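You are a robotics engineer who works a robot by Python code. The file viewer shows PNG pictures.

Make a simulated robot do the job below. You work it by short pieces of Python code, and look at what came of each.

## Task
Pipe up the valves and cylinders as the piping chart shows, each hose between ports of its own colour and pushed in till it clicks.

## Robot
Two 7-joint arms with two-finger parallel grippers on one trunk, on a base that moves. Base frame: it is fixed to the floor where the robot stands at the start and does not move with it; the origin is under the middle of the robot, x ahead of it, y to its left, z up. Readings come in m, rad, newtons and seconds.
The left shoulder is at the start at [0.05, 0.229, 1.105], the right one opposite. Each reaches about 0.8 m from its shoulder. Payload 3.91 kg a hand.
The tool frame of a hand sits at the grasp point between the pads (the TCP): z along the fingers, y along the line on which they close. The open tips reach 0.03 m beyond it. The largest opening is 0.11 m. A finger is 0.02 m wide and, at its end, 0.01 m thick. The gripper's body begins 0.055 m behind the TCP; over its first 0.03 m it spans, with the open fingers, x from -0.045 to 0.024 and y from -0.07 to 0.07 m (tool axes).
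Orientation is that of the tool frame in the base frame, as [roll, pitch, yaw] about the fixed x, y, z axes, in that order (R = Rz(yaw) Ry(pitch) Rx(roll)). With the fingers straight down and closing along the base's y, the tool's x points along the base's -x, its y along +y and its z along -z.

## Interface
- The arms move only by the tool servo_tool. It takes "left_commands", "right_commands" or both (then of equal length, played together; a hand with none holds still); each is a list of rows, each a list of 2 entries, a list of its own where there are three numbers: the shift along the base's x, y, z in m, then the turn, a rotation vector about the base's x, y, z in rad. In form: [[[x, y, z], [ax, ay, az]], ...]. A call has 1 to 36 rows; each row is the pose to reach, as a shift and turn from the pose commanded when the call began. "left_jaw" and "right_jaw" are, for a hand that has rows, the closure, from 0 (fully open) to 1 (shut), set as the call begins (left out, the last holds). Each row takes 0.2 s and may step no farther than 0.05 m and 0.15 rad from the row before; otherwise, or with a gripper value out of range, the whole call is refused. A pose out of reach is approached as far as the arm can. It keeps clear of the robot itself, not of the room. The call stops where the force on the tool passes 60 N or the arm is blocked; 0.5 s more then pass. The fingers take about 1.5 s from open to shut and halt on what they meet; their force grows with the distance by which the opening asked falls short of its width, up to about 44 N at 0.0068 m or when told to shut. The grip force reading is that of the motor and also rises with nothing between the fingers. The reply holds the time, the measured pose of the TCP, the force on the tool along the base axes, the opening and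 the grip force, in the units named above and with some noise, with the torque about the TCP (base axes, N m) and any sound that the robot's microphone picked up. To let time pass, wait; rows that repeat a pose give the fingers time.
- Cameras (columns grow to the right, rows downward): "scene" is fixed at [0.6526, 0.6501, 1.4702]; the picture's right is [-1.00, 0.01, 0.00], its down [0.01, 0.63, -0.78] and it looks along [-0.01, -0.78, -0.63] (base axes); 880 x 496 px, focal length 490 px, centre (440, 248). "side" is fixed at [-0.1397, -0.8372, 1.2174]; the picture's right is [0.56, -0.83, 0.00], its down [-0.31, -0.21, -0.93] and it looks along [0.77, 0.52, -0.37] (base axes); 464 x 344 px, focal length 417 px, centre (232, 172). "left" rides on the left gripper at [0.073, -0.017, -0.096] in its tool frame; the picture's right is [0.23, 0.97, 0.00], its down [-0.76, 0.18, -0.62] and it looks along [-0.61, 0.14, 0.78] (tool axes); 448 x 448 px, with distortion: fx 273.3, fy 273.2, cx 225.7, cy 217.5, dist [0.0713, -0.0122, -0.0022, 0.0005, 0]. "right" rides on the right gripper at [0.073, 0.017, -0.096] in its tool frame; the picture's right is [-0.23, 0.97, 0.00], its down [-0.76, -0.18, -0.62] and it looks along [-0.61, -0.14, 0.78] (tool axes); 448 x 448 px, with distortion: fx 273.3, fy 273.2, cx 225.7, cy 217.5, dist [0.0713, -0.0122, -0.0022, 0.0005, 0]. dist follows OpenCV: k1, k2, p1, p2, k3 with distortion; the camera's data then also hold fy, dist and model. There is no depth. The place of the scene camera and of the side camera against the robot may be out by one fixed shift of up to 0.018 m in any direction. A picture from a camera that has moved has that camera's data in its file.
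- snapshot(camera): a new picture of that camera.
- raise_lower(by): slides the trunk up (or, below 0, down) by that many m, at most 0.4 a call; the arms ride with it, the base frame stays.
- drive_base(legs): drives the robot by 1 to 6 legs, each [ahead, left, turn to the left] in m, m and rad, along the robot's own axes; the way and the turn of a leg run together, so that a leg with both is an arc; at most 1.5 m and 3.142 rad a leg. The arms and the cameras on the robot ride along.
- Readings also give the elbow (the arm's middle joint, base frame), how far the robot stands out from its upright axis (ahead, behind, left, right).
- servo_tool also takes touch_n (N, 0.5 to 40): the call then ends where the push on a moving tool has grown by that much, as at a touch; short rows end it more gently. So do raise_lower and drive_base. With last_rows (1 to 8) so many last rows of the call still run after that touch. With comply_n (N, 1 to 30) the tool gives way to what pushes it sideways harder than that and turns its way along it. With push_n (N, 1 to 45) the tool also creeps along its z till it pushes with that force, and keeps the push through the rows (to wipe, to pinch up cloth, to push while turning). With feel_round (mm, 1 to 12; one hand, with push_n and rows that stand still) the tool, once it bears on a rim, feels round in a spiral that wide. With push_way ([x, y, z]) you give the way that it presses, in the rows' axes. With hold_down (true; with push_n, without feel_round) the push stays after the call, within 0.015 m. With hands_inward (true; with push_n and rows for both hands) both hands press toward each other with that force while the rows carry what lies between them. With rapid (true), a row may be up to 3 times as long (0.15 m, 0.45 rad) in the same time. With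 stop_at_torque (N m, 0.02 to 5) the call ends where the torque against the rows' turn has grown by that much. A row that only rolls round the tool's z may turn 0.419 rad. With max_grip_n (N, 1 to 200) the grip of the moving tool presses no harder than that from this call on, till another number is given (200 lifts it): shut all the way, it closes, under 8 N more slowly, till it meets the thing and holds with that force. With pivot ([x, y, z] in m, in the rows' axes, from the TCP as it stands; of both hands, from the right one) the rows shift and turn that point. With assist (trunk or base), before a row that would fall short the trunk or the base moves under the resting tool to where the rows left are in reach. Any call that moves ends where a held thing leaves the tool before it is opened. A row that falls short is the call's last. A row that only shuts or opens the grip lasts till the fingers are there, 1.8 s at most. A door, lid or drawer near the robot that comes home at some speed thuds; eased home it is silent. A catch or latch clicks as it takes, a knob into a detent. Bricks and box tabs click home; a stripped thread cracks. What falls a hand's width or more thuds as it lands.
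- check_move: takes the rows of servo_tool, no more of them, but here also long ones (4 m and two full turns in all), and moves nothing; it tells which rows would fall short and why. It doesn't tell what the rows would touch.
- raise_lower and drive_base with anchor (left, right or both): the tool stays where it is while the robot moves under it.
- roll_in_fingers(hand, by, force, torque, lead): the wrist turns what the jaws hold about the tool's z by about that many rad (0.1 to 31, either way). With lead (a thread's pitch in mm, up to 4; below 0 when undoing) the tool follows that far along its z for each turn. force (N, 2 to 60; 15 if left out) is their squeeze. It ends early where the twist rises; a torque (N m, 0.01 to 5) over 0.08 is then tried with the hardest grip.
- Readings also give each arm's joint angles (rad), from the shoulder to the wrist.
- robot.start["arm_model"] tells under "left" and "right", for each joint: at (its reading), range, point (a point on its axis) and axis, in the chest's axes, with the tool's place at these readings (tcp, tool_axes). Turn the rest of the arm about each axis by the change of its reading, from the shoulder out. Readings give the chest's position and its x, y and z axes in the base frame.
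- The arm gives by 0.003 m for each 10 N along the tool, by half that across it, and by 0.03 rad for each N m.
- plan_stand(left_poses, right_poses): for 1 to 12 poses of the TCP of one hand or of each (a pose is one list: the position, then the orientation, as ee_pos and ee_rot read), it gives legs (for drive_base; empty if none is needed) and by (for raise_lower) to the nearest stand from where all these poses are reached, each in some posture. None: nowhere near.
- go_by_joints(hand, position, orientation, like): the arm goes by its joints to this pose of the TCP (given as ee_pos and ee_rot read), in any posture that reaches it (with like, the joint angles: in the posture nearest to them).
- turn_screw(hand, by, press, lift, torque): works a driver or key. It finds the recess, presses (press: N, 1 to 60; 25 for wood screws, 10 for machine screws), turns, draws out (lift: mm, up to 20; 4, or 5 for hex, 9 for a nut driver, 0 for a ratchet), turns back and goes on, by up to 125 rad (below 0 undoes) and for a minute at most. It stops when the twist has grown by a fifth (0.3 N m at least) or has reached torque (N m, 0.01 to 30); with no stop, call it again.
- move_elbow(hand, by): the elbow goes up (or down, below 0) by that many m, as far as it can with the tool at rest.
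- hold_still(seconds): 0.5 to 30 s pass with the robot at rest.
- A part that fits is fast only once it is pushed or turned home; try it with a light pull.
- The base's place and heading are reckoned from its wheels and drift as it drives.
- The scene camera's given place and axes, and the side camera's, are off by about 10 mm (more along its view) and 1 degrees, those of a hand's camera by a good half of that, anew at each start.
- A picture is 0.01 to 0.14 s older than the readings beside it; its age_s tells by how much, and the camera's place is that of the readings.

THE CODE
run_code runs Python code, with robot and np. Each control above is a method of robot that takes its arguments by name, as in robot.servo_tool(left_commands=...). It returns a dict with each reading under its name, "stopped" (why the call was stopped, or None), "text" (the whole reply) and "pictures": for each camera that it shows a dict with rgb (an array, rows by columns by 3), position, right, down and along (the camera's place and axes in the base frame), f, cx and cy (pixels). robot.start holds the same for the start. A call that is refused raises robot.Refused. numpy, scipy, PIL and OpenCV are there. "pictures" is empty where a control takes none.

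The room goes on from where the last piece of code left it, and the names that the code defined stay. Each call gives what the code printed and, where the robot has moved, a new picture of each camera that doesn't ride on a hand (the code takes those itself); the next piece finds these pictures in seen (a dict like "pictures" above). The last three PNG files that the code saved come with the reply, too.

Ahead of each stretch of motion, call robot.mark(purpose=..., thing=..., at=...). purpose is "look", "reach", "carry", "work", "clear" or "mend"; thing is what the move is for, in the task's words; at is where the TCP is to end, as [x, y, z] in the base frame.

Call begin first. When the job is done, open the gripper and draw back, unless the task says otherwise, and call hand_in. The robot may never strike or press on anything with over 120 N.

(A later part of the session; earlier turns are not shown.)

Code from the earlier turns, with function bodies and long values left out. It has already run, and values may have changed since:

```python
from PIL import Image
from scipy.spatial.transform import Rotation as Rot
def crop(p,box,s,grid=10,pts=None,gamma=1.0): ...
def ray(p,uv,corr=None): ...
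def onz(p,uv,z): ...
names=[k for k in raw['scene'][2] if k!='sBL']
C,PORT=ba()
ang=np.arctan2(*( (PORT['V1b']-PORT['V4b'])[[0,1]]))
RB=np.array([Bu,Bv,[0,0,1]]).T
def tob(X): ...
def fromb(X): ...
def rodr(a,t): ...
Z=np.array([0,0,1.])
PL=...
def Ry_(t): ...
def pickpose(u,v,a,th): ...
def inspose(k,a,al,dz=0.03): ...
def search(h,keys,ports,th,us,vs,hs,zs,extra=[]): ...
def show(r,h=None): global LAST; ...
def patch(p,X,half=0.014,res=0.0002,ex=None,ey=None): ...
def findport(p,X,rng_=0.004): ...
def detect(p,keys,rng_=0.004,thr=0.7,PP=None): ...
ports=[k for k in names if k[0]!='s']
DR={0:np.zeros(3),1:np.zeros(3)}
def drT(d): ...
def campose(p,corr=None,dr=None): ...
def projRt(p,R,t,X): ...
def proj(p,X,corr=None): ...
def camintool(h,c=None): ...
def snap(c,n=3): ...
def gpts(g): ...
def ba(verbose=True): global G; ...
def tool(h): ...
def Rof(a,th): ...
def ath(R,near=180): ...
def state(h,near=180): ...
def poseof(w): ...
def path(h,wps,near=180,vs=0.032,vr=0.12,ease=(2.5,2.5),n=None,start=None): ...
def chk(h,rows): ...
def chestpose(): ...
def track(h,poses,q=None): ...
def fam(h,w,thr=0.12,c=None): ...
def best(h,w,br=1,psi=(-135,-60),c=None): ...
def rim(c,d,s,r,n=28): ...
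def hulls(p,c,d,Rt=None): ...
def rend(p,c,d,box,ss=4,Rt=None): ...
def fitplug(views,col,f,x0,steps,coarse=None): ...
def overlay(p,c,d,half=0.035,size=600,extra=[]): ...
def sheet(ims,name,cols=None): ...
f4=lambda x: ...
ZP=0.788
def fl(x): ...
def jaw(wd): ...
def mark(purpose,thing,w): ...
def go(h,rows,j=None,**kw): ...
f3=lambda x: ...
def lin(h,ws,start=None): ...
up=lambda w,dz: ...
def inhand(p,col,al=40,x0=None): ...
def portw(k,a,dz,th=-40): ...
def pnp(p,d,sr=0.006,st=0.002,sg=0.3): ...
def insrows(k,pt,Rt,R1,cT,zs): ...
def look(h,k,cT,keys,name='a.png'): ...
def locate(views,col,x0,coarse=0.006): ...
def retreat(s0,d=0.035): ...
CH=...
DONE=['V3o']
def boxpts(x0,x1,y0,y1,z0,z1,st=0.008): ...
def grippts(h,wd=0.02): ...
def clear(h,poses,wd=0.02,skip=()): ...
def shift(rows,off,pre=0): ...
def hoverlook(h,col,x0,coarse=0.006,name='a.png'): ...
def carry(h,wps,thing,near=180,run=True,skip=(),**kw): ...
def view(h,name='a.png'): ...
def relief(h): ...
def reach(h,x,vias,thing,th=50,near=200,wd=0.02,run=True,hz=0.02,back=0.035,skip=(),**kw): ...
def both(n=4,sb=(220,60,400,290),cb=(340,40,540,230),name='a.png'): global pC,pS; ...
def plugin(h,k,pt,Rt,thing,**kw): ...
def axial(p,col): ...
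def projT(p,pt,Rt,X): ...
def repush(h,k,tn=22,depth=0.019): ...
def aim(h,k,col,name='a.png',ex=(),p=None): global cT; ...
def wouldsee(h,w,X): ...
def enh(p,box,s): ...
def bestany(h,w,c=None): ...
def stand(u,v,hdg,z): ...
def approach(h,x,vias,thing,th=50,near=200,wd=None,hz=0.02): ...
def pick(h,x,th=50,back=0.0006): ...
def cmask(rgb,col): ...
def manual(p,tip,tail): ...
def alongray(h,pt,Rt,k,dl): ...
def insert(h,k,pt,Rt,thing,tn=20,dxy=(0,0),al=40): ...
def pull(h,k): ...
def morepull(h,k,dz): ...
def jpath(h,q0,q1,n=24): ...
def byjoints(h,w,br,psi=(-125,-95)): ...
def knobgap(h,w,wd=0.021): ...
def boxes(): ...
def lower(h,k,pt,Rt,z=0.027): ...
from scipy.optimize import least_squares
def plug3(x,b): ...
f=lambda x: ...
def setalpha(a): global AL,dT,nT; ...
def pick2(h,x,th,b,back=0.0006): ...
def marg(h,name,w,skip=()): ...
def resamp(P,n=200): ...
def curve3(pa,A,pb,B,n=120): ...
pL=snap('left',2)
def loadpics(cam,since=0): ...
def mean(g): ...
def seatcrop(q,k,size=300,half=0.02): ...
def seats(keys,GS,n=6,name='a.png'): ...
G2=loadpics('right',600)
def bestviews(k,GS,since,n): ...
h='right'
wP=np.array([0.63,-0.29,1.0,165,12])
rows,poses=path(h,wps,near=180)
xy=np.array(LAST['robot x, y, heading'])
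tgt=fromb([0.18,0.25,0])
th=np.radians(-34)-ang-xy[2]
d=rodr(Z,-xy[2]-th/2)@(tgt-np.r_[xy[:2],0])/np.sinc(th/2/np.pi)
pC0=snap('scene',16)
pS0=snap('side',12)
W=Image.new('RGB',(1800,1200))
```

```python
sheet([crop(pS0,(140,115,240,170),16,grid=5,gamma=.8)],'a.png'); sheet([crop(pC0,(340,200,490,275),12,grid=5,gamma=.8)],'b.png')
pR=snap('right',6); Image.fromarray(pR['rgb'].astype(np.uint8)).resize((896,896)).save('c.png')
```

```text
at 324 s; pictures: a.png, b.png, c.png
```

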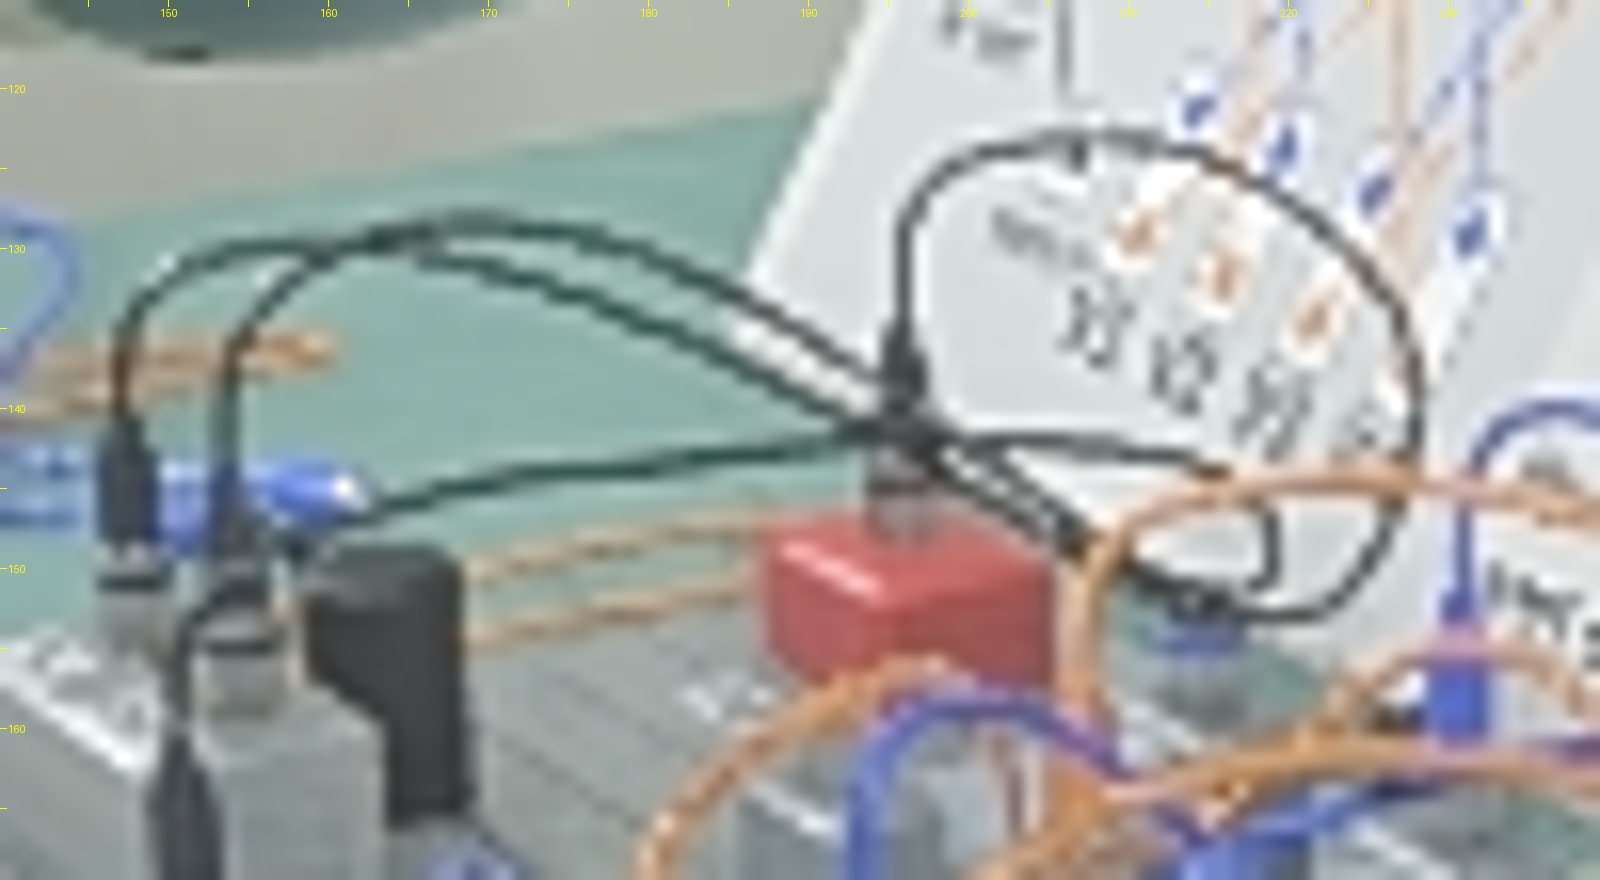

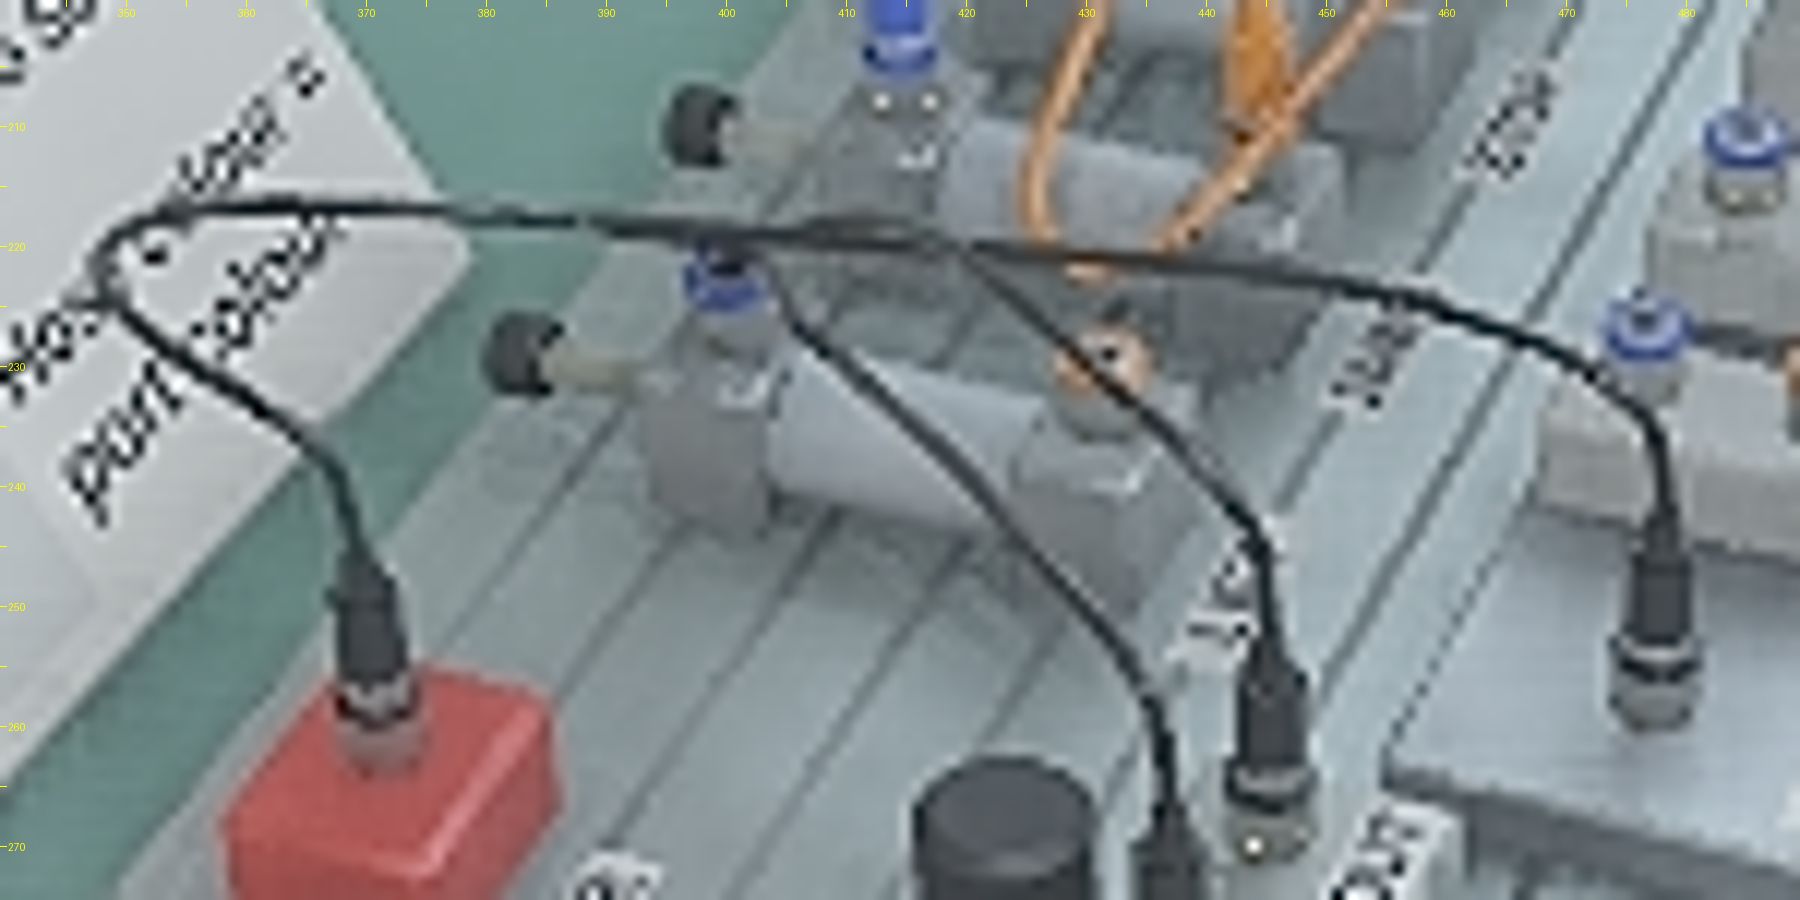

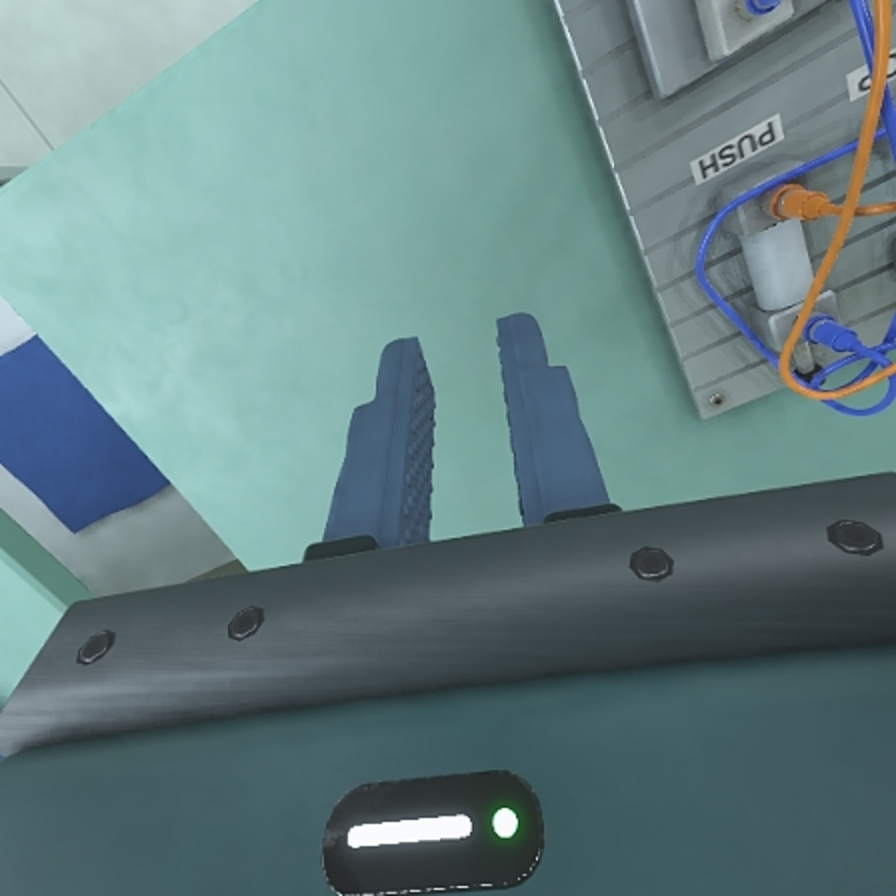

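```python
robot.mark(purpose='reach',thing='blue hose left of the board',at=fl(fromb([0.66,0.46,0.86])))
r=robot.drive_base(legs=[[float(d[0]),float(d[1]),float(th)]]); show(r,'left'); print(r['robot x, y, heading'],r['chest position'],r['stands out'])
DR[2]=np.zeros(3); CUR=2
pL=snap('left',6); pR=snap('right',6)
sheet([crop(q,(0,0,448,448),2,grid=20,pts=proj(q,np.array([PORT[k] for k in names]))) for q in (pL,pR)],'a.png'); print(names)
```

```text
t 328.6 stop: None | b [0.7007 0.3124 1.1209] F [0.2, 0.5, 0.6] w 0.1101 0.1 q [1.766, 1.241, -1.384, 1.897, -1.384, 1.895, -2.759]
    cut short : leg 1
[0.2526, 0.1655, -0.972] [0.2559, 0.1674, 1.1852] [0.444, 0.295, 0.58, 0.597]
['PUSHb', 'PUSHo', 'STOPb', 'STOPo', 'JAWSb', 'JAWSo', 'LIFTb', 'LIFTo', 'V4b', 'V4o', 'V3b', 'V3o', 'V2b', 'V2o', 'V1b', 'V1o', 'SUPPLY', 'OUT', 'IN', 'AIR', 'sFL', 'sFR', 'sBR']
at 329 s; pictures: scene, side, a.png
```

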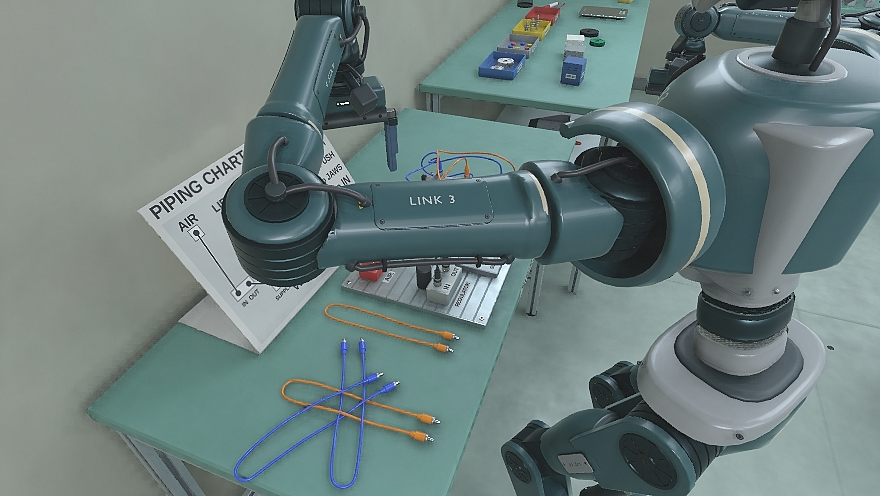

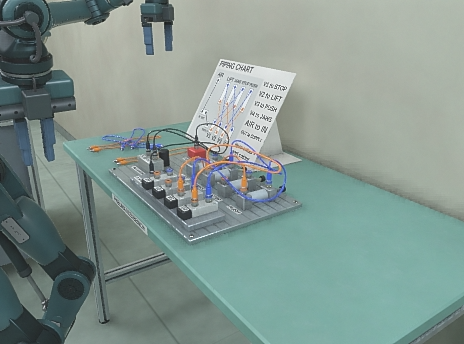

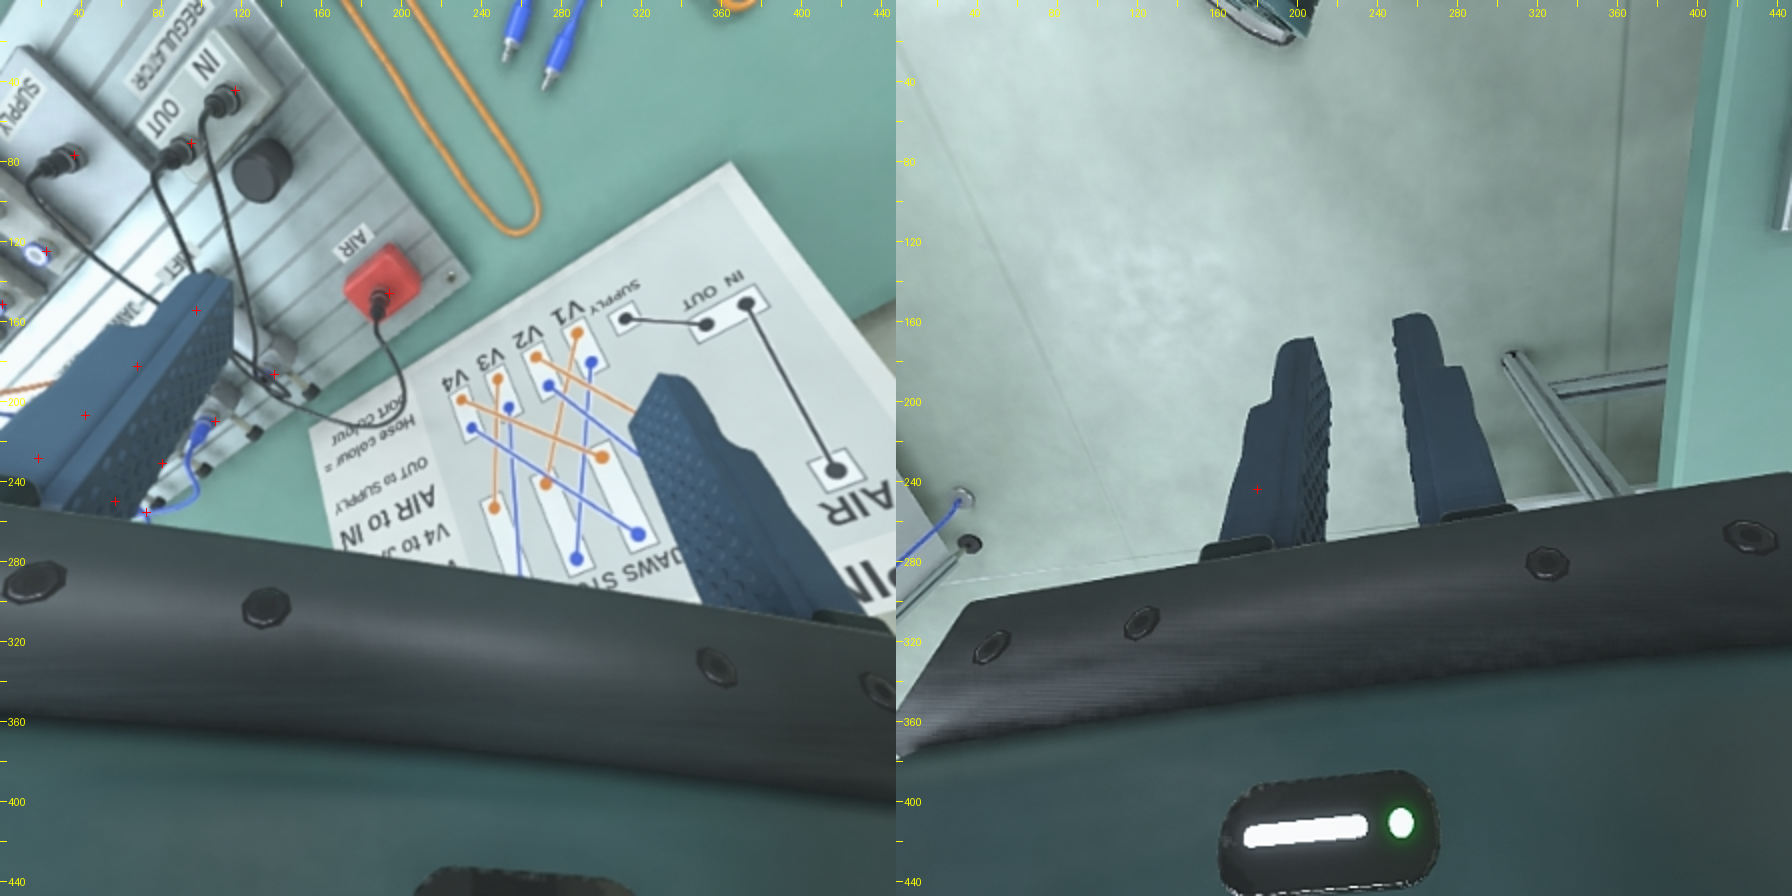

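```python
print(LAST['text']); 
print(CH, ang)
sheet([crop(pL,(0,100,60,160),10,grid=5),crop(pL,(165,110,245,170),10,grid=5),crop(pL,(105,60,165,120),10,grid=5)],'a.png')
sheet([crop(pL,(220,135,440,250),6,grid=10),crop(pL,(235,0,305,60),10,grid=5)],'b.png')
sheet([crop(pC0,(180,200,375,310),8,grid=10)],'c.png')
```

```text
clock: 328.6
left_ee_pos: [0.7665, 0.0337, 1.1209]
left_ee_rot: [-3.138, 0.003, 1.853]
left_contact_force: [0.2, 0.5, 0.6]
left_ft_torque: [-0.03, -0.03, 0.0]
left_width: 0.1101
left_gripper_force: 0.1
left_joint angles: [1.766, 1.241, -1.384, 1.897, -1.384, 1.895, -2.759]
left_elbow: [0.7738, 0.3207, 1.2121]
right_ee_pos: [0.1752, -0.2582, 1.0253]
right_ee_rot: [3.133, -0.214, 1.242]
right_contact_force: [0.9, 0.2, -0.3]
right_ft_torque: [-0.04, 0.05, -0.04]
right_width: 0.0205
right_gripper_force: 0.1
right_joint angles: [1.676, 1.456, -1.587, 2.232, 1.847, -1.593, 1.71]
right_elbow: [-0.1266, -0.2194, 1.1885]
trunk travel left (down, up): [-0.405, 0.098]
robot x, y, heading: [0.2526, 0.1655, -0.972]
stands out: [0.444, 0.295, 0.58, 0.597]
chest position: [0.2559, 0.1674, 1.1852]
chest axes: [[0.5587, -0.8294, 0.0002], [0.8294, 0.5587, -0.0003], [0.0001, 0.0003, 1.0]]
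cut short: leg 1
{'tl': array([0.9875, 0.4591, 1.049 ]), 'tr': array([0.9736, 0.037 , 1.0465]), 'br': array([0.828 , 0.0425, 0.787 ]), 'bl': array([0.8466, 0.4619, 0.7845])} 0.37548095641433143
at 329 s; pictures: c.png
```

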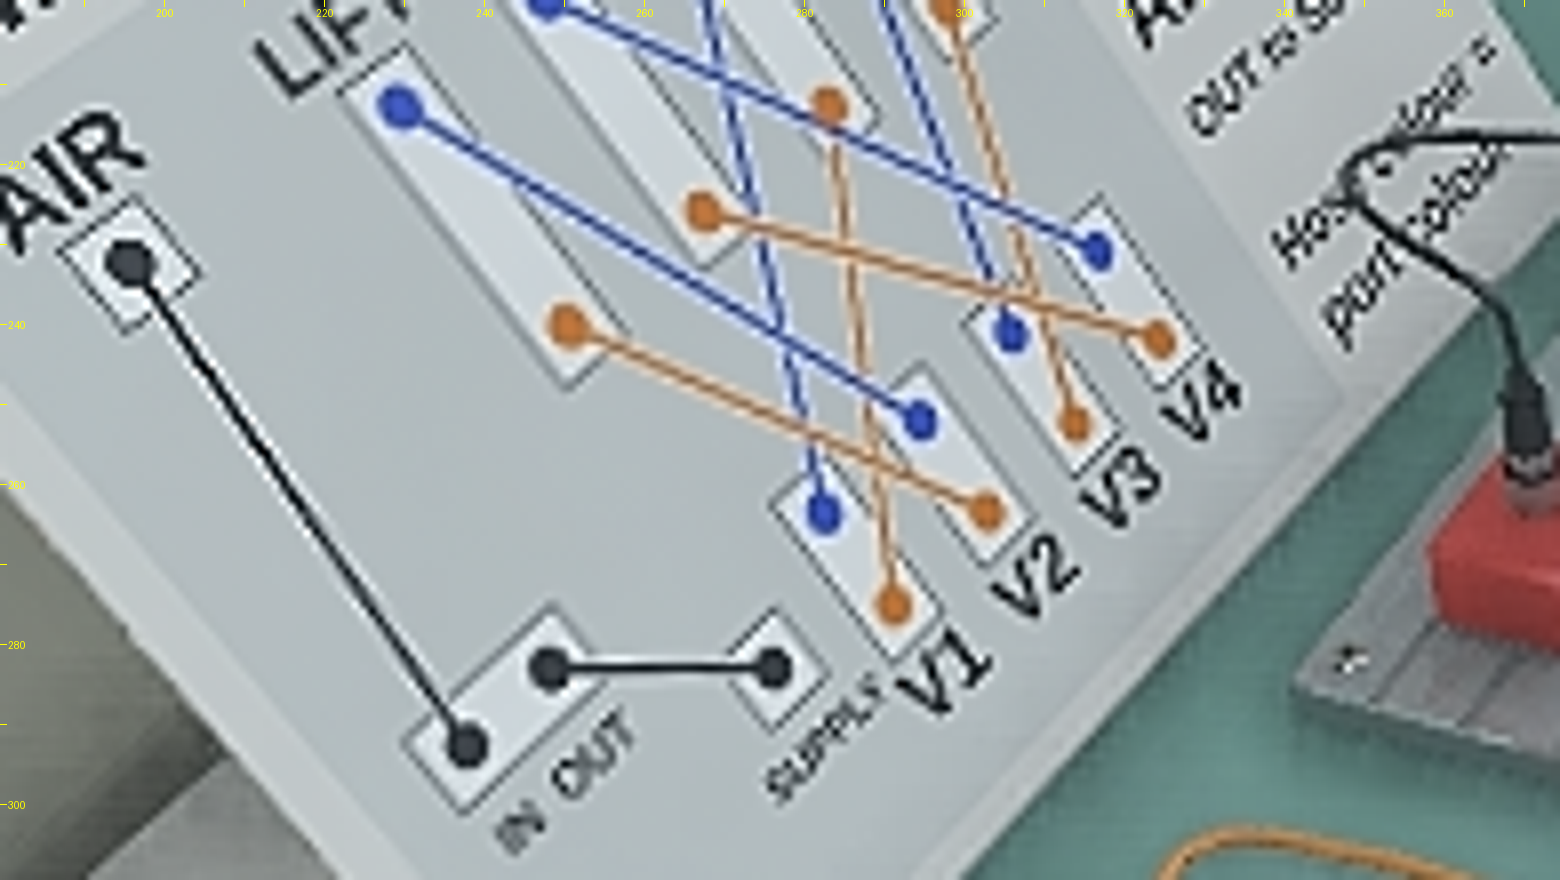

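View /workdir/runs/start0/a.png

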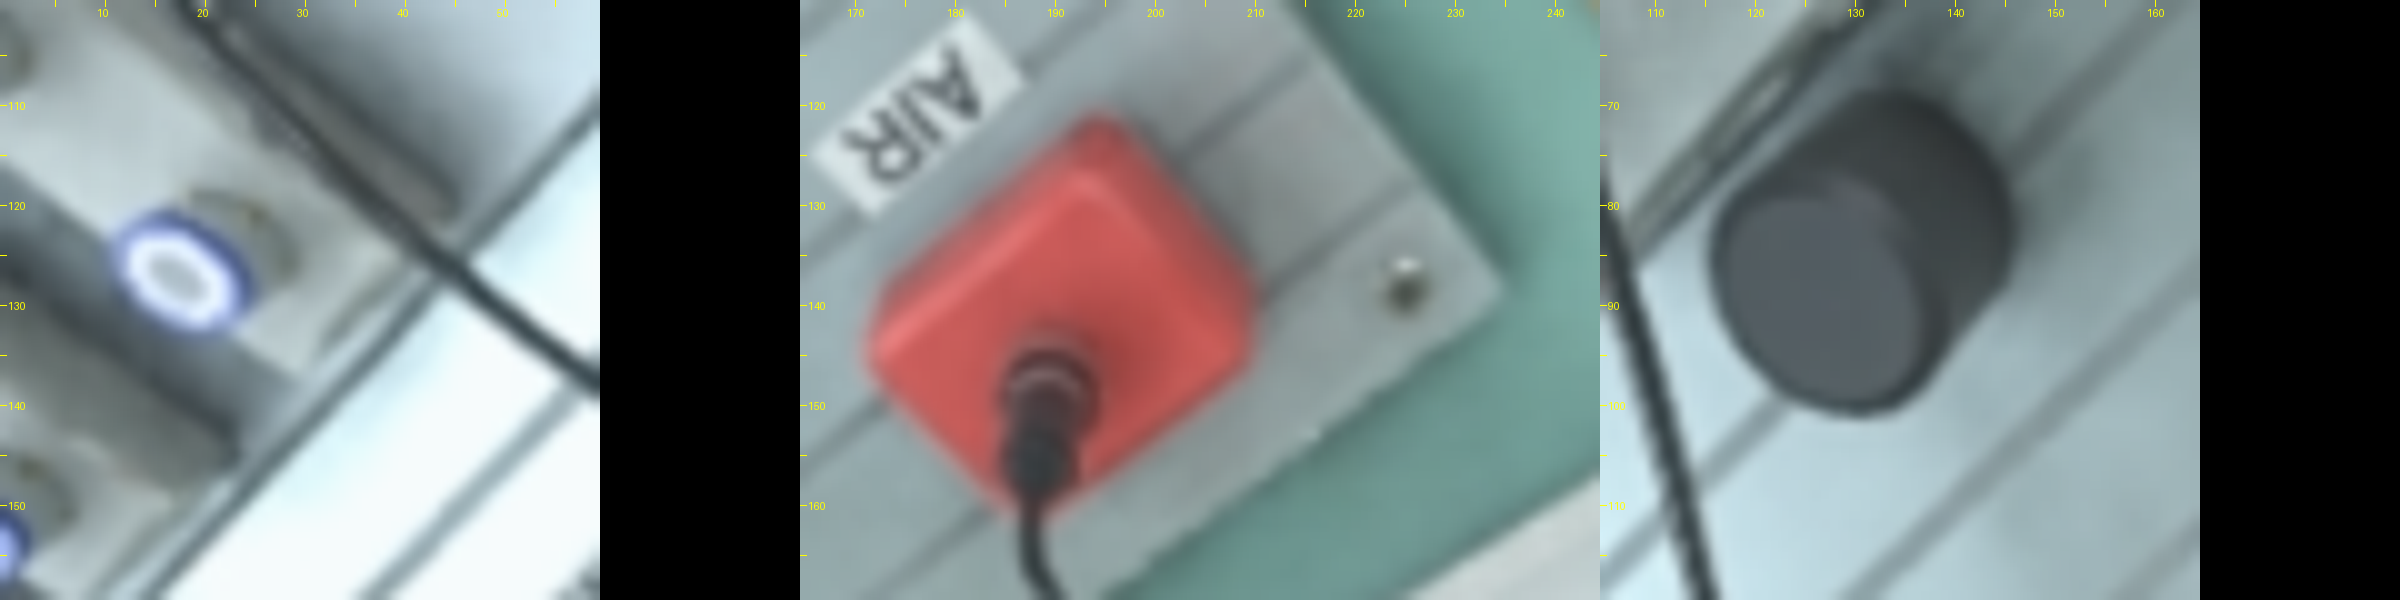

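View /workdir/runs/start0/b.png

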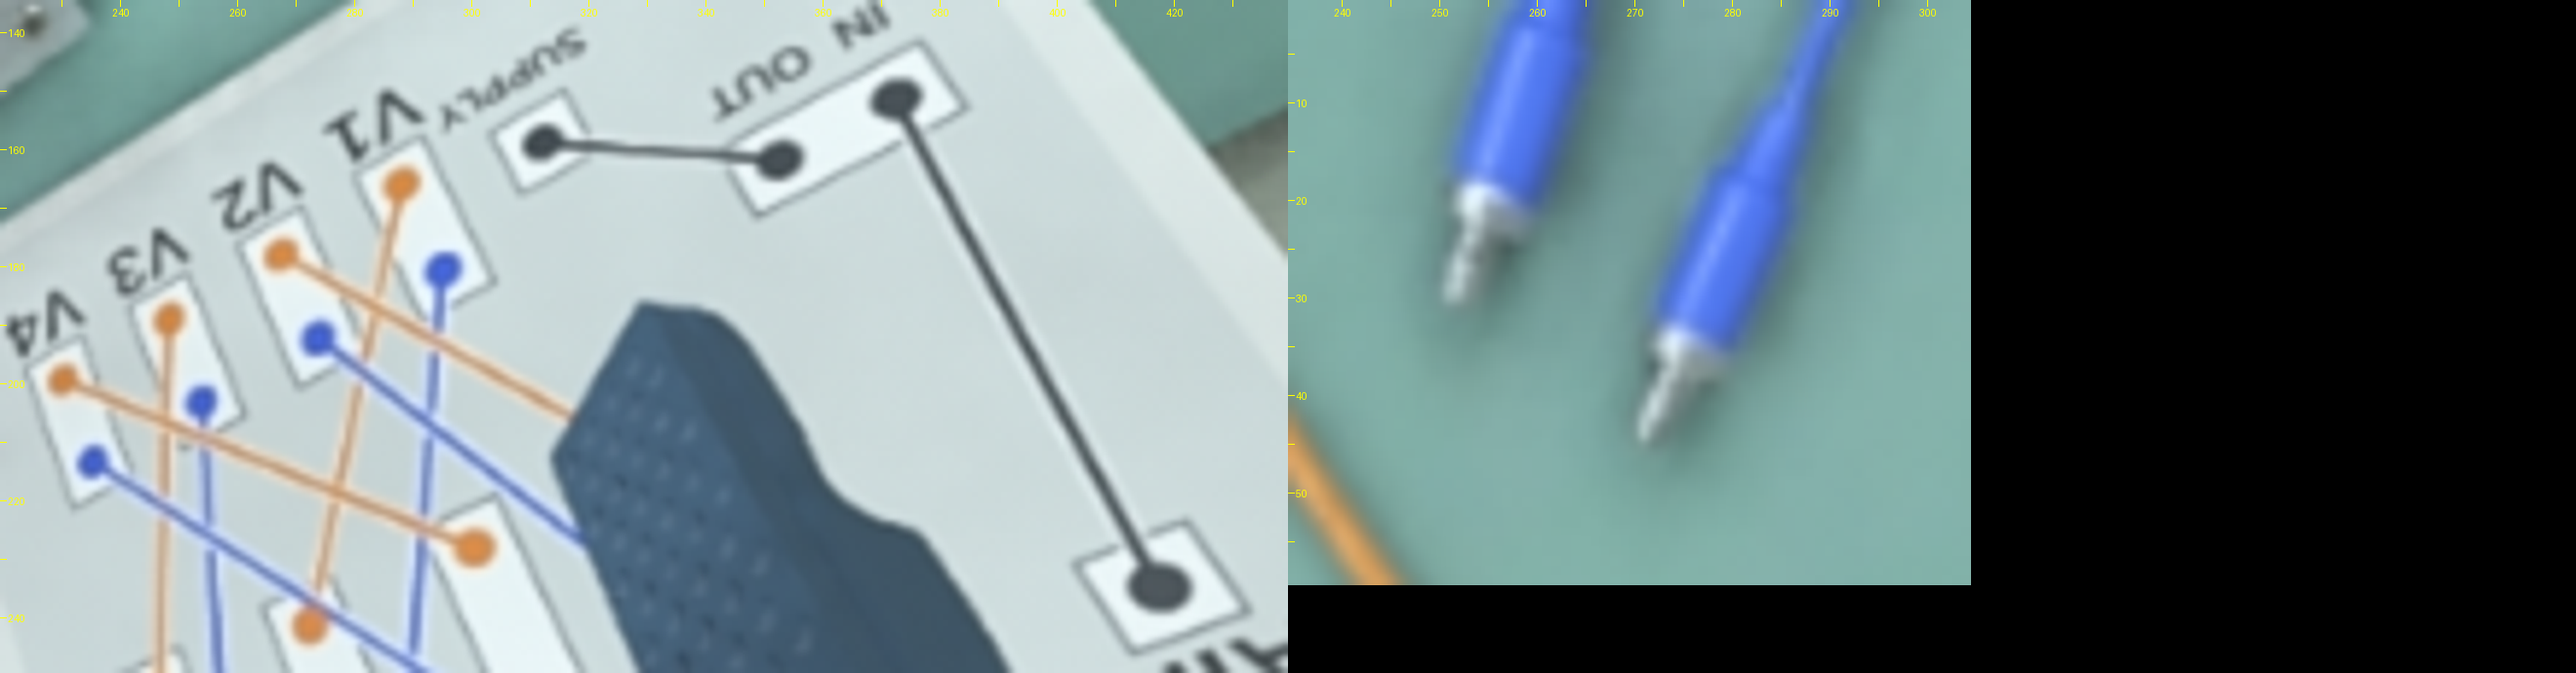

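```python
DR[2]=np.zeros(3)
B1s=[locate([pC0],'b',np.array(x0),0.006) for x0 in ([0.716,0.397,297],[0.688,0.385,297])]
B1l=[locate([pL],'b',manual(pL,t_,l_),0.003) for t_,l_ in (((270.9,44.7),(284.8,10.5)),((251.3,30.5),(260.8,-2)))]
sBL=onz(pC0,(348.4,281.8),PORT['sFL'][2]); print('sBL',tob(sBL),tob(PORT['sFL']),tob(PORT['sFR']),tob(PORT['sBR']))
sBL2=PORT['sFL']+PORT['sBR']-PORT['sFR']; print(tob(sBL2))
LM=[(PORT['V1b'],(17.2,127.0),.4),(PORT['AIR'],(189.3,149.5),.7),((sBL+sBL2)/2,(225,138.4),.7)]+[(f3(a)[0],proj(pL,f3(b)[0])[0],.8) for a,b in zip(B1s,B1l)]
EP=[((237.8,292.7),(372.5,151.2)),((248.2,283.0),(352.6,161.8)),((276.1,282.9),(312.1,158.8)),((291.1,275.2),(288,165.9)),((324.4,242),(230.1,199.3)),((195.8,232.5),(417.5,234.8)),((267.4,226),(300.4,228.1))]
def fdr(x,rep=False):
    DR[2]=x[:3].copy(); R,t=campose(pL); R=Rot.from_rotvec(x[3:6]).as_matrix()@R; t=t+x[6:9]
    r=[(projRt(pL,R,t,X)[0]-uv)/s for X,uv,s in LM]; e=[]
    for a,b in EP:
        t1,v1=ray(pC0,a); _,v2=ray(pL,b); v2=Rot.from_rotvec(x[3:6]).as_matrix()@v2; n=np.cross(v1,v2); e.append(n@(t-t1)/np.linalg.norm(n)/0.001)
    if rep: print(np.round(r,2),np.round(e,2))
    return np.r_[np.ravel(r),e,x[:3]/.02,x[3:6]/.002,x[6:9]/.001]
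s=least_squares(fdr,np.zeros(9),x_scale=1e-3); fdr(s.x,True); print(s.x, np.sqrt(np.diag(np.linalg.inv(s.jac.T@s.jac)))[:3])
```

```text
plug [  0.7138   0.4008 298.1959] 0.98
plug [  0.6848   0.3883 301.5637] 0.98
manual [  0.7156   0.3908 -59.6426] 0.03676587333068778
plug [  0.7161   0.3918 -61.5798] 2.04
manual [  0.6869   0.3767 -55.613 ] 0.03235124226335001
plug [  0.6872   0.3793 -59.5712] 1.7
sBL [0.784  0.2582 0.7958] [0.5091 0.2562 0.7958] [ 0.5113 -0.1874  0.7959] [ 0.7863 -0.1861  0.7959]
[0.7841 0.2575 0.7958]
[[ 0.4  -0.42]
 [-0.29  0.55]
 [-0.63 -0.18]
 [-0.65 -0.13]
 [-0.49 -0.56]] [-0.26 -0.25 -0.24 -0.51 -0.29  0.1  -0.25]
[ 0.003  -0.0024  0.0147  0.0002 -0.0007  0.0002  0.     -0.      0.0001] [0.0014 0.0024 0.0028]
at 329 s; pictures: none, as the robot has not moved
```

```python
OFF=np.zeros(3)
def reframe(dx):
    global RB,ang,OFF
    R,t=drT(dx); o=-tob(t)
    for k in PORT: PORT[k]=R.T@(PORT[k]-t)
    for s_ in DR:
        if s_!=CUR: tt=R.T@(np.r_[DR[s_][:2],0]-t); DR[s_]=np.array([tt[0],tt[1],DR[s_][2]-dx[2]])
    DR[CUR]=np.zeros(3); RB=R.T@RB; ang+=dx[2]; OFF=OFF+o
    for k in CH: CH[k]=CH[k]+o
    print('offset',o,OFF)
reframe(s.x[:3])
def boxes():
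    du,dv=OFF[:2]
    B=[(n,a+du,b+du,c+dv,d+dv,z) for n,a,b,c,d,z in [('board',.503,.799,-.198,.268,.795),('manifold',.518,.61,-.162,.145,.807),('reg',.575,.627,.168,.253,.828),('knob',.628,.655,.195,.222,.840),('air',.728,.776,.19,.24,.825)]]
    for i in (1,2,3,4):
        v=tob(PORT['V%do'%i])[1]; B.append(('V%d'%i,.515+du,.603+du,v-.013,v+.013,.831))
    for k in ('LIFT','JAWS','STOP','PUSH'):
        v=tob(PORT[k+'o'])[1]; B.append((k,.659+du,.759+du,v-.014,v+.014,.829)); B.append((k+'rod',.759+du,.802+du,v-.007,v+.007,.82))
    for k in ports:
        u,v,z=tob(PORT[k]); B.append((k,u-.007,u+.007,v-.007,v+.007,z))
        if k in DONE: B.append((k+'plug',u-.006,u+.006,v-.006,v+.006,z+.028))
    return B
print({k:np.round(tob(PORT[k]),4) for k in ('V1b','V1o','V2b','V2o','STOPb','STOPo','LIFTb','LIFTo')}); print(proj(pL,PORT['V1b']),proj(pC0,PORT['V1b']))
for k,col,t_,l_ in (('B2U','b',(383,373),(363,381)),('B2L','b',(399.5,382),(379,391)),('O2U','o',(439.5,421.7),(416,414.7)),('O2L','o',(433.5,439),(409,432.3)),('O1i','o',(459,337.7),(439,332.7)),('O1o','o',(453,350),(433,344.3)),('B1L','b',(344,337.5),(343.5,354)),('B1R','b',(360.7,337),(362.5,353.5))):
    PL[k]=locate([pC0],col,manual(pC0,t_,l_),0.003); PL[k][2]%=360
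h='left'; print(state(h,128)); c0,Rc0=chestpose(); print(tob(c0),np.degrees(np.arctan2(tob(Rc0[:,0])[1],tob(Rc0[:,0])[0])))
for k in ('B2U','B1R','O2U','O2L','O1i'): marg(h,k,np.r_[PL[k][:2],ZP,PL[k][2],50])
```

```text
offset [-0.0037  0.0012 -0.    ] [-0.0037  0.0012  0.    ]
{'V1b': array([0.5814, 0.0563, 0.842 ]), 'V1o': array([0.5474, 0.0561, 0.842 ]), 'V2b': array([ 0.5818, -0.0055,  0.842 ]), 'V2o': array([ 0.5479, -0.0056,  0.842 ]), 'STOPb': array([ 0.7403, -0.0587,  0.8399]), 'STOPo': array([ 0.6687, -0.0589,  0.8399]), 'LIFTb': array([0.7396, 0.0967, 0.84  ]), 'LIFTo': array([0.6678, 0.0963, 0.84  ])}
[[ 17.6468 126.9202]] [[476.3885 226.6015]]
manual [   0.6356    0.4405 -132.4663] 0.0349303845639718
plug [   0.6364    0.442  -129.8812] 1.21
manual [   0.6025    0.4476 -130.8973] 0.035987777690341935
plug [   0.6021    0.4476 -127.6374] 1.16
manual [   0.5238    0.4762 -177.2169] 0.03804668061757823
plug [   0.5231    0.4768 -176.5784] 1.13
manual [   0.5219    0.5062 -175.2959] 0.03818570749639276
plug [   0.5215    0.5068 -175.5957] 1.18
manual [   0.5507    0.3111 -177.225 ] 0.037420143596567416
plug [   0.5505    0.3113 -178.0958] 0.98
manual [   0.5511    0.34   -179.0188] 0.03705199883784131
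plug [   0.5504    0.3408 -176.9022] 1.02
manual [  0.711    0.4006 -61.4589] 0.03694612583507933
plug [  0.71     0.402  -62.0496] 0.98
manual [  0.6821   0.3884 -56.9138] 0.03752735969704523
plug [  0.6811   0.3894 -58.6684] 0.97
[  0.7002   0.3193   1.0991 128.4318  -0.1485]
[0.173  0.2522 1.1852] -33.67828384386756
B2U [230.  50.] br0 0.62 [-0.2   1.3  -0.33  1.38  2.24 -1.37  1.  ] br1 0.74 [-0.71  1.27 -2.25] (26.4, 'table') (26.4, 'table') (132.6, 'table')
B1R [301.  50.] br0 0.52 [-0.63  0.54  0.48  1.94  1.33 -0.85  2.25] br1 0.52 [-1.81  0.85 -0.89] (26.4, 'table') (26.4, 'table') (132.6, 'table')
O2U [183.  50.] br0 0.61 [ 0.92  1.44 -1.74  1.7   2.05 -1.4   0.65] br1 0.54 [-1.15  1.46 -2.46] (26.4, 'table') (26.4, 'table') (132.6, 'table')
O2L [184.  50.] br0 0.62 [ 1.07  1.5  -1.94  1.68  2.07 -1.38  0.57] br1 0.48 [-1.19  1.5  -2.52] (26.4, 'table') (26.4, 'table') (132.6, 'table')
O1i [182.  50.] br0 0.64 [ 1.17  1.02 -1.87  1.57  2.17 -1.37  0.91] br1 0.64 [-0.97  1.37 -2.23] (0.5, 'reg') (0.5, 'reg') (61.3, 'INplug')
at 329 s; pictures: none, as the robot has not moved
```

```python
def clmap(h,k,extra,al_,As=range(60,301,10)):
    old=list(DONE); DONE.extend(extra); out=[]
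    for a in As:
        w=portw(k,a,0.009,-al_); cl=clear(h,[poseof(w)],0.02,(k,)); m=min(cl[n][0] for n in ('body','cam','wrist')); m=min(m,cl['fing'][0]+8)
        mg=best(h,w,0)[0]; out.append('%d:%.0f/%.1f'%(a,m,mg) if mg>0.1 else '')
    DONE[:]=old; print(k,extra,al_,' '.join(o for o in out if o))
for al_ in (40,48):
    clmap(h,'STOPb',['V1b'],al_); clmap(h,'STOPb',['V1b','V2b','LIFTb'],al_)
    clmap(h,'STOPo',['V1b','STOPb','V1o'],al_); clmap(h,'STOPo',['V1b','STOPb','V1o','V2b','LIFTb'],al_)
    clmap(h,'LIFTb',['V1b','STOPb'],al_); clmap(h,'LIFTo',['V1b','STOPb','V1o','V2b','LIFTb'],al_)
    clmap(h,'V2b',['V1b','V1o'],al_); clmap(h,'V2o',['V1b','V1o','V2b'],al_); clmap(h,'V1o',['V1b'],al_); clmap(h,'V1b',[],al_)
```

```text
STOPb ['V1b'] 40 70:16/0.3 80:16/0.5 90:16/0.7 100:16/0.8 110:16/0.8 120:16/0.8 130:16/0.8 140:16/0.7 150:16/0.7 160:16/0.6 170:-3/0.5 180:-4/0.4 190:2/0.3
STOPb ['V1b', 'V2b', 'LIFTb'] 40 70:13/0.3 80:-2/0.5 90:-3/0.7 100:16/0.8 110:16/0.8 120:16/0.8 130:16/0.8 140:16/0.7 150:-3/0.7 160:-3/0.6 170:-3/0.5 180:-4/0.4 190:2/0.3
STOPo ['V1b', 'STOPb', 'V1o'] 40 60:16/0.6 70:16/0.8 80:16/0.9 90:16/0.9 100:16/0.9 110:6/0.9 120:1/0.8 130:-3/0.8 140:3/0.7 150:16/0.6 160:16/0.6 170:16/0.5 180:15/0.4 190:11/0.3 200:4/0.2
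STOPo ['V1b', 'STOPb', 'V1o', 'V2b', 'LIFTb'] 40 60:1/0.6 70:8/0.8 80:16/0.9 90:16/0.9 100:16/0.9 110:6/0.9 120:1/0.8 130:-3/0.8 140:3/0.7 150:16/0.6 160:16/0.6 170:16/0.5 180:15/0.4 190:11/0.3 200:4/0.2
LIFTb ['V1b', 'STOPb'] 40 60:16/0.8 70:16/0.9 80:16/1.1 90:16/1.0 100:16/0.9 110:16/0.8 120:16/0.8 130:3/0.7 140:-0/0.7 150:4/0.7 160:16/0.7 170:16/0.7 180:-1/0.6 190:-2/0.5 200:8/0.5 210:16/0.5 220:16/0.5 230:16/0.4 240:16/0.4 250:13/0.2
LIFTo ['V1b', 'STOPb', 'V1o', 'V2b', 'LIFTb'] 40 60:7/1.0 70:16/0.9 80:16/0.8 90:16/0.7 100:3/0.6 110:-1/0.6 120:4/0.5 130:16/0.5 140:16/0.5 150:16/0.5 160:16/0.6 170:16/0.6 180:15/0.5 190:11/0.5 200:10/0.4 210:14/0.4 220:7/0.4 230:6/0.3 240:10/0.3 250:16/0.2 260:16/0.2 270:16/0.2 280:4/0.1
V2b ['V1b', 'V1o'] 40 60:16/1.0 70:16/0.9 80:16/0.8 90:15/0.7 100:13/0.6 110:12/0.6 120:12/0.6 130:12/0.6 140:13/0.6 150:14/0.6 160:16/0.5 170:16/0.5 180:16/0.4 190:16/0.3 200:16/0.3 210:14/0.2 220:13/0.2 230:12/0.1
V2o ['V1b', 'V1o', 'V2b'] 40 60:6/0.9 70:7/0.8 80:9/0.7 90:12/0.6 100:15/0.6 110:15/0.5 120:16/0.5 130:16/0.6 140:16/0.6 150:16/0.6 160:16/0.5 170:16/0.4 180:16/0.3 190:16/0.3 200:16/0.2 210:16/0.2 220:16/0.1
V1o ['V1b'] 40 60:4/0.7 70:5/0.6 80:9/0.5 90:12/0.4 100:15/0.4 110:16/0.4 120:16/0.4 130:16/0.4 140:16/0.4 150:16/0.4 160:16/0.5 170:16/0.4 180:16/0.4 190:16/0.4 200:16/0.3 210:16/0.2 220:16/0.2 290:7/0.1 300:6/0.2
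V1b [] 40 60:16/0.8 70:5/0.7 80:7/0.6 90:15/0.5 100:14/0.5 110:12/0.4 120:12/0.4 130:12/0.4 140:13/0.4 150:14/0.5 160:16/0.5 170:16/0.5 180:16/0.4 190:16/0.4 200:16/0.3 210:14/0.3 220:13/0.2 230:12/0.2 240:12/0.1
STOPb ['V1b'] 48 70:12/0.3 80:-0/0.6 90:-0/0.7 100:3/0.9 110:3/0.9 120:7/0.9 130:4/0.8 140:-2/0.8 150:-2/0.7 160:-0/0.6 170:-5/0.5 180:-4/0.4 190:0/0.2
STOPb ['V1b', 'V2b', 'LIFTb'] 48 70:11/0.3 80:-5/0.6 90:-4/0.7 100:3/0.9 110:3/0.9 120:7/0.9 130:4/0.8 140:-2/0.8 150:-5/0.7 160:-3/0.6 170:-5/0.5 180:-4/0.4 190:0/0.2
STOPo ['V1b', 'STOPb', 'V1o'] 48 60:2/0.6 70:8/0.8 80:-0/0.9 90:-0/0.9 100:12/0.9 110:0/0.9 120:-3/0.9 130:-4/0.8 140:2/0.7 150:9/0.6 160:9/0.6 170:7/0.5 180:4/0.4 190:6/0.2
STOPo ['V1b', 'STOPb', 'V1o', 'V2b', 'LIFTb'] 48 60:-4/0.6 70:5/0.8 80:-0/0.9 90:-0/0.9 100:12/0.9 110:0/0.9 120:-3/0.9 130:-4/0.8 140:2/0.7 150:9/0.6 160:9/0.6 170:7/0.5 180:4/0.4 190:6/0.2
LIFTb ['V1b', 'STOPb'] 48 60:15/0.7 70:11/0.9 80:9/1.0 90:9/1.0 100:15/0.9 110:9/0.8 120:-0/0.7 130:-0/0.7 140:-4/0.7 150:2/0.7 160:3/0.7 170:4/0.6 180:-2/0.5 190:-5/0.5 200:6/0.5 210:11/0.4 220:15/0.4 230:4/0.3 240:2/0.3
LIFTo ['V1b', 'STOPb', 'V1o', 'V2b', 'LIFTb'] 48 60:1/1.0 70:15/0.9 80:15/0.8 90:15/0.7 100:-0/0.6 110:-4/0.6 120:2/0.5 130:12/0.5 140:15/0.5 150:15/0.5 160:11/0.5 170:10/0.5 180:5/0.4 190:1/0.4 200:1/0.4 210:-2/0.3 220:-2/0.3 230:-4/0.3 240:-4/0.3 250:12/0.2 260:-0/0.2
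V2b ['V1b', 'V1o'] 48 60:12/1.0 70:5/0.9 80:2/0.8 90:13/0.7 100:13/0.6 110:12/0.6 120:11/0.6 130:11/0.6 140:12/0.6 150:13/0.5 160:15/0.5 170:15/0.4 180:15/0.3 190:15/0.3 200:15/0.2 210:14/0.1
V2o ['V1b', 'V1o', 'V2b'] 48 60:5/0.9 70:4/0.8 80:9/0.7 90:14/0.6 100:15/0.5 110:13/0.5 120:12/0.5 130:14/0.5 140:15/0.6 150:15/0.5 160:15/0.4 170:15/0.3 180:15/0.3 190:15/0.2 200:15/0.2
V1o ['V1b'] 48 60:-4/0.7 70:-2/0.6 80:9/0.5 90:14/0.4 100:15/0.4 110:15/0.3 120:15/0.3 130:15/0.3 140:15/0.4 150:15/0.4 160:15/0.4 170:15/0.3 180:15/0.3 190:15/0.3 200:15/0.2 210:15/0.2 220:15/0.1 230:15/0.1
V1b [] 48 60:2/0.8 70:-1/0.7 80:-3/0.6 90:13/0.5 100:14/0.5 110:12/0.4 120:11/0.4 130:11/0.4 140:12/0.4 150:14/0.5 160:15/0.4 170:15/0.4 180:15/0.4 190:15/0.3 200:15/0.3 210:14/0.3 220:12/0.2 230:11/0.2 240:3/0.1 250:-4/0.1
at 329 s; pictures: none, as the robot has not moved
```

```python
x=PL['B2U'].copy()
for w in ([x[0],x[1],ZP+.02,x[2],50],[0.645,0.455,0.86,228,42],[0.67,0.50,1.0,215,5],[0.66,0.52,1.17,200,-35],[0.70,0.53,1.17,200,-35],[0.70,0.53,1.17,170,-35],[0.70,0.53,1.17,230,-35],[0.70,0.53,1.2,200,-15],[0.70,0.53,1.2,170,-15],[0.70,0.53,1.17,170,-55],[0.55,0.42,1.15,190,-35],[0.55,0.42,1.15,160,-20],[0.55,0.42,1.15,130,-20],[0.55,0.3,1.05,180,-20],[0.55,0.3,1.05,150,-20],[0.57,0.15,0.98,190,-35]):
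    o=[best(h,np.array(w,float),br,psi=(-150,-40)) for br in (0,1)]; print(w,[(round(float(m),2),None if q is None else np.round(q,2)) for m,q in o])
```

```text
[np.float64(0.6364135394979589), np.float64(0.4419639895704159), 0.808, np.float64(230.11878866536819), 50] [(0.61, array([-0.33,  1.31, -0.15,  1.43,  2.22, -1.4 ,  1.05])), (0.75, array([ 0.28,  1.48, -0.98,  1.43, -0.65,  1.26, -2.24]))]
[0.645, 0.455, 0.86, 228, 42] [(0.5, array([-0.66,  1.28,  0.38,  1.61,  2.04, -1.51,  1.23])), (0.5, array([-0.66,  1.28,  0.38,  1.61, -1.1 ,  1.51, -1.92]))]
[0.67, 0.5, 1.0, 215, 5] [(0.15, array([-0.96,  1.27,  1.19,  2.04,  1.6 , -1.85,  1.42])), (0.15, array([-0.96,  1.27,  1.19,  2.04, -1.54,  1.85, -1.73]))]
[0.66, 0.52, 1.17, 200, -35] [(-0.07, array([-1.22,  1.28,  2.02,  2.39,  1.43, -2.06,  1.24])), (-0.07, array([-1.22,  1.28,  2.02,  2.39, -1.72,  2.06, -1.9 ]))]
[0.7, 0.53, 1.17, 200, -35] [(-0.01, array([-1.12,  1.32,  1.85,  2.27,  1.3 , -2.02,  1.14])), (-0.01, array([-1.12,  1.32,  1.85,  2.27, -1.84,  2.02, -2.  ]))]
[0.7, 0.53, 1.17, 170, -35] [(0.17, array([-0.98,  1.16,  1.81,  2.2 ,  1.48, -1.83,  0.52])), (0.17, array([-0.98,  1.16,  1.81,  2.2 , -1.66,  1.83, -2.62]))]
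[0.7, 0.53, 1.17, 230, -35] [(-0.28, array([-1.16,  1.53,  1.77,  2.18,  1.23, -2.29,  1.69])), (-0.28, array([-1.16,  1.53,  1.77,  2.18, -1.91,  2.29, -1.45]))]
[0.7, 0.53, 1.2, 200, -15] [(-0.23, array([-1.36,  1.5 ,  2.17,  1.91,  1.56, -2.24,  1.12])), (-0.23, array([-1.36,  1.5 ,  2.17,  1.91, -1.58,  2.24, -2.02]))]
[0.7, 0.53, 1.2, 170, -15] [(-0.14, array([-1.28,  1.44,  2.11,  1.88,  1.64, -2.15,  0.57])), (-0.14, array([-1.28,  1.44,  2.11,  1.88, -1.5 ,  2.15, -2.57]))]
[0.7, 0.53, 1.17, 170, -55] [(0.1, array([-1.03,  0.88,  1.8 ,  2.41,  1.34, -1.41,  0.48])), (0.1, array([-1.03,  0.88,  1.8 ,  2.41, -1.8 ,  1.41, -2.66]))]
[0.55, 0.42, 1.15, 190, -35] [(-0.23, array([ 3.01,  1.5 , -1.96,  2.74,  1.99, -2.12,  1.88])), (-0.23, array([ 3.01,  1.5 , -1.96,  2.74, -1.15,  2.12, -1.26]))]
[0.55, 0.42, 1.15, 160, -20] [(-0.04, array([-1.16,  1.38,  2.16,  2.55,  2.08, -1.99,  1.1 ])), (-0.04, array([-1.16,  1.38,  2.16,  2.55, -1.06,  1.99, -2.04]))]
[0.55, 0.42, 1.15, 130, -20] [(0.04, array([-1.  ,  1.28,  1.98,  2.48,  2.13, -1.93,  0.46])), (0.04, array([-1.  ,  1.28,  1.98,  2.48, -1.01,  1.93, -2.68]))]
[0.55, 0.3, 1.05, 180, -20] [(-0.14, array([ 2.99,  0.69, -2.71,  2.66,  1.8 , -1.  ,  1.96])), (-0.14, array([ 2.99,  0.69, -2.71,  2.66, -1.34,  1.  , -1.18]))]
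[0.55, 0.3, 1.05, 150, -20] [(-0.19, array([ 3.03,  1.15, -2.72,  2.7 ,  1.67, -1.22,  1.36])), (-0.19, array([ 3.03,  1.15, -2.72,  2.7 , -1.48,  1.22, -1.78]))]
[0.57, 0.15, 0.98, 190, -35] [(0.29, array([ 2.22,  0.16, -2.27,  2.22,  1.49, -1.3 ,  2.66])), (0.29, array([ 2.22,  0.16, -2.27,  2.22, -1.65,  1.3 , -0.48]))]
at 329 s; pictures: none, as the robot has not moved
```

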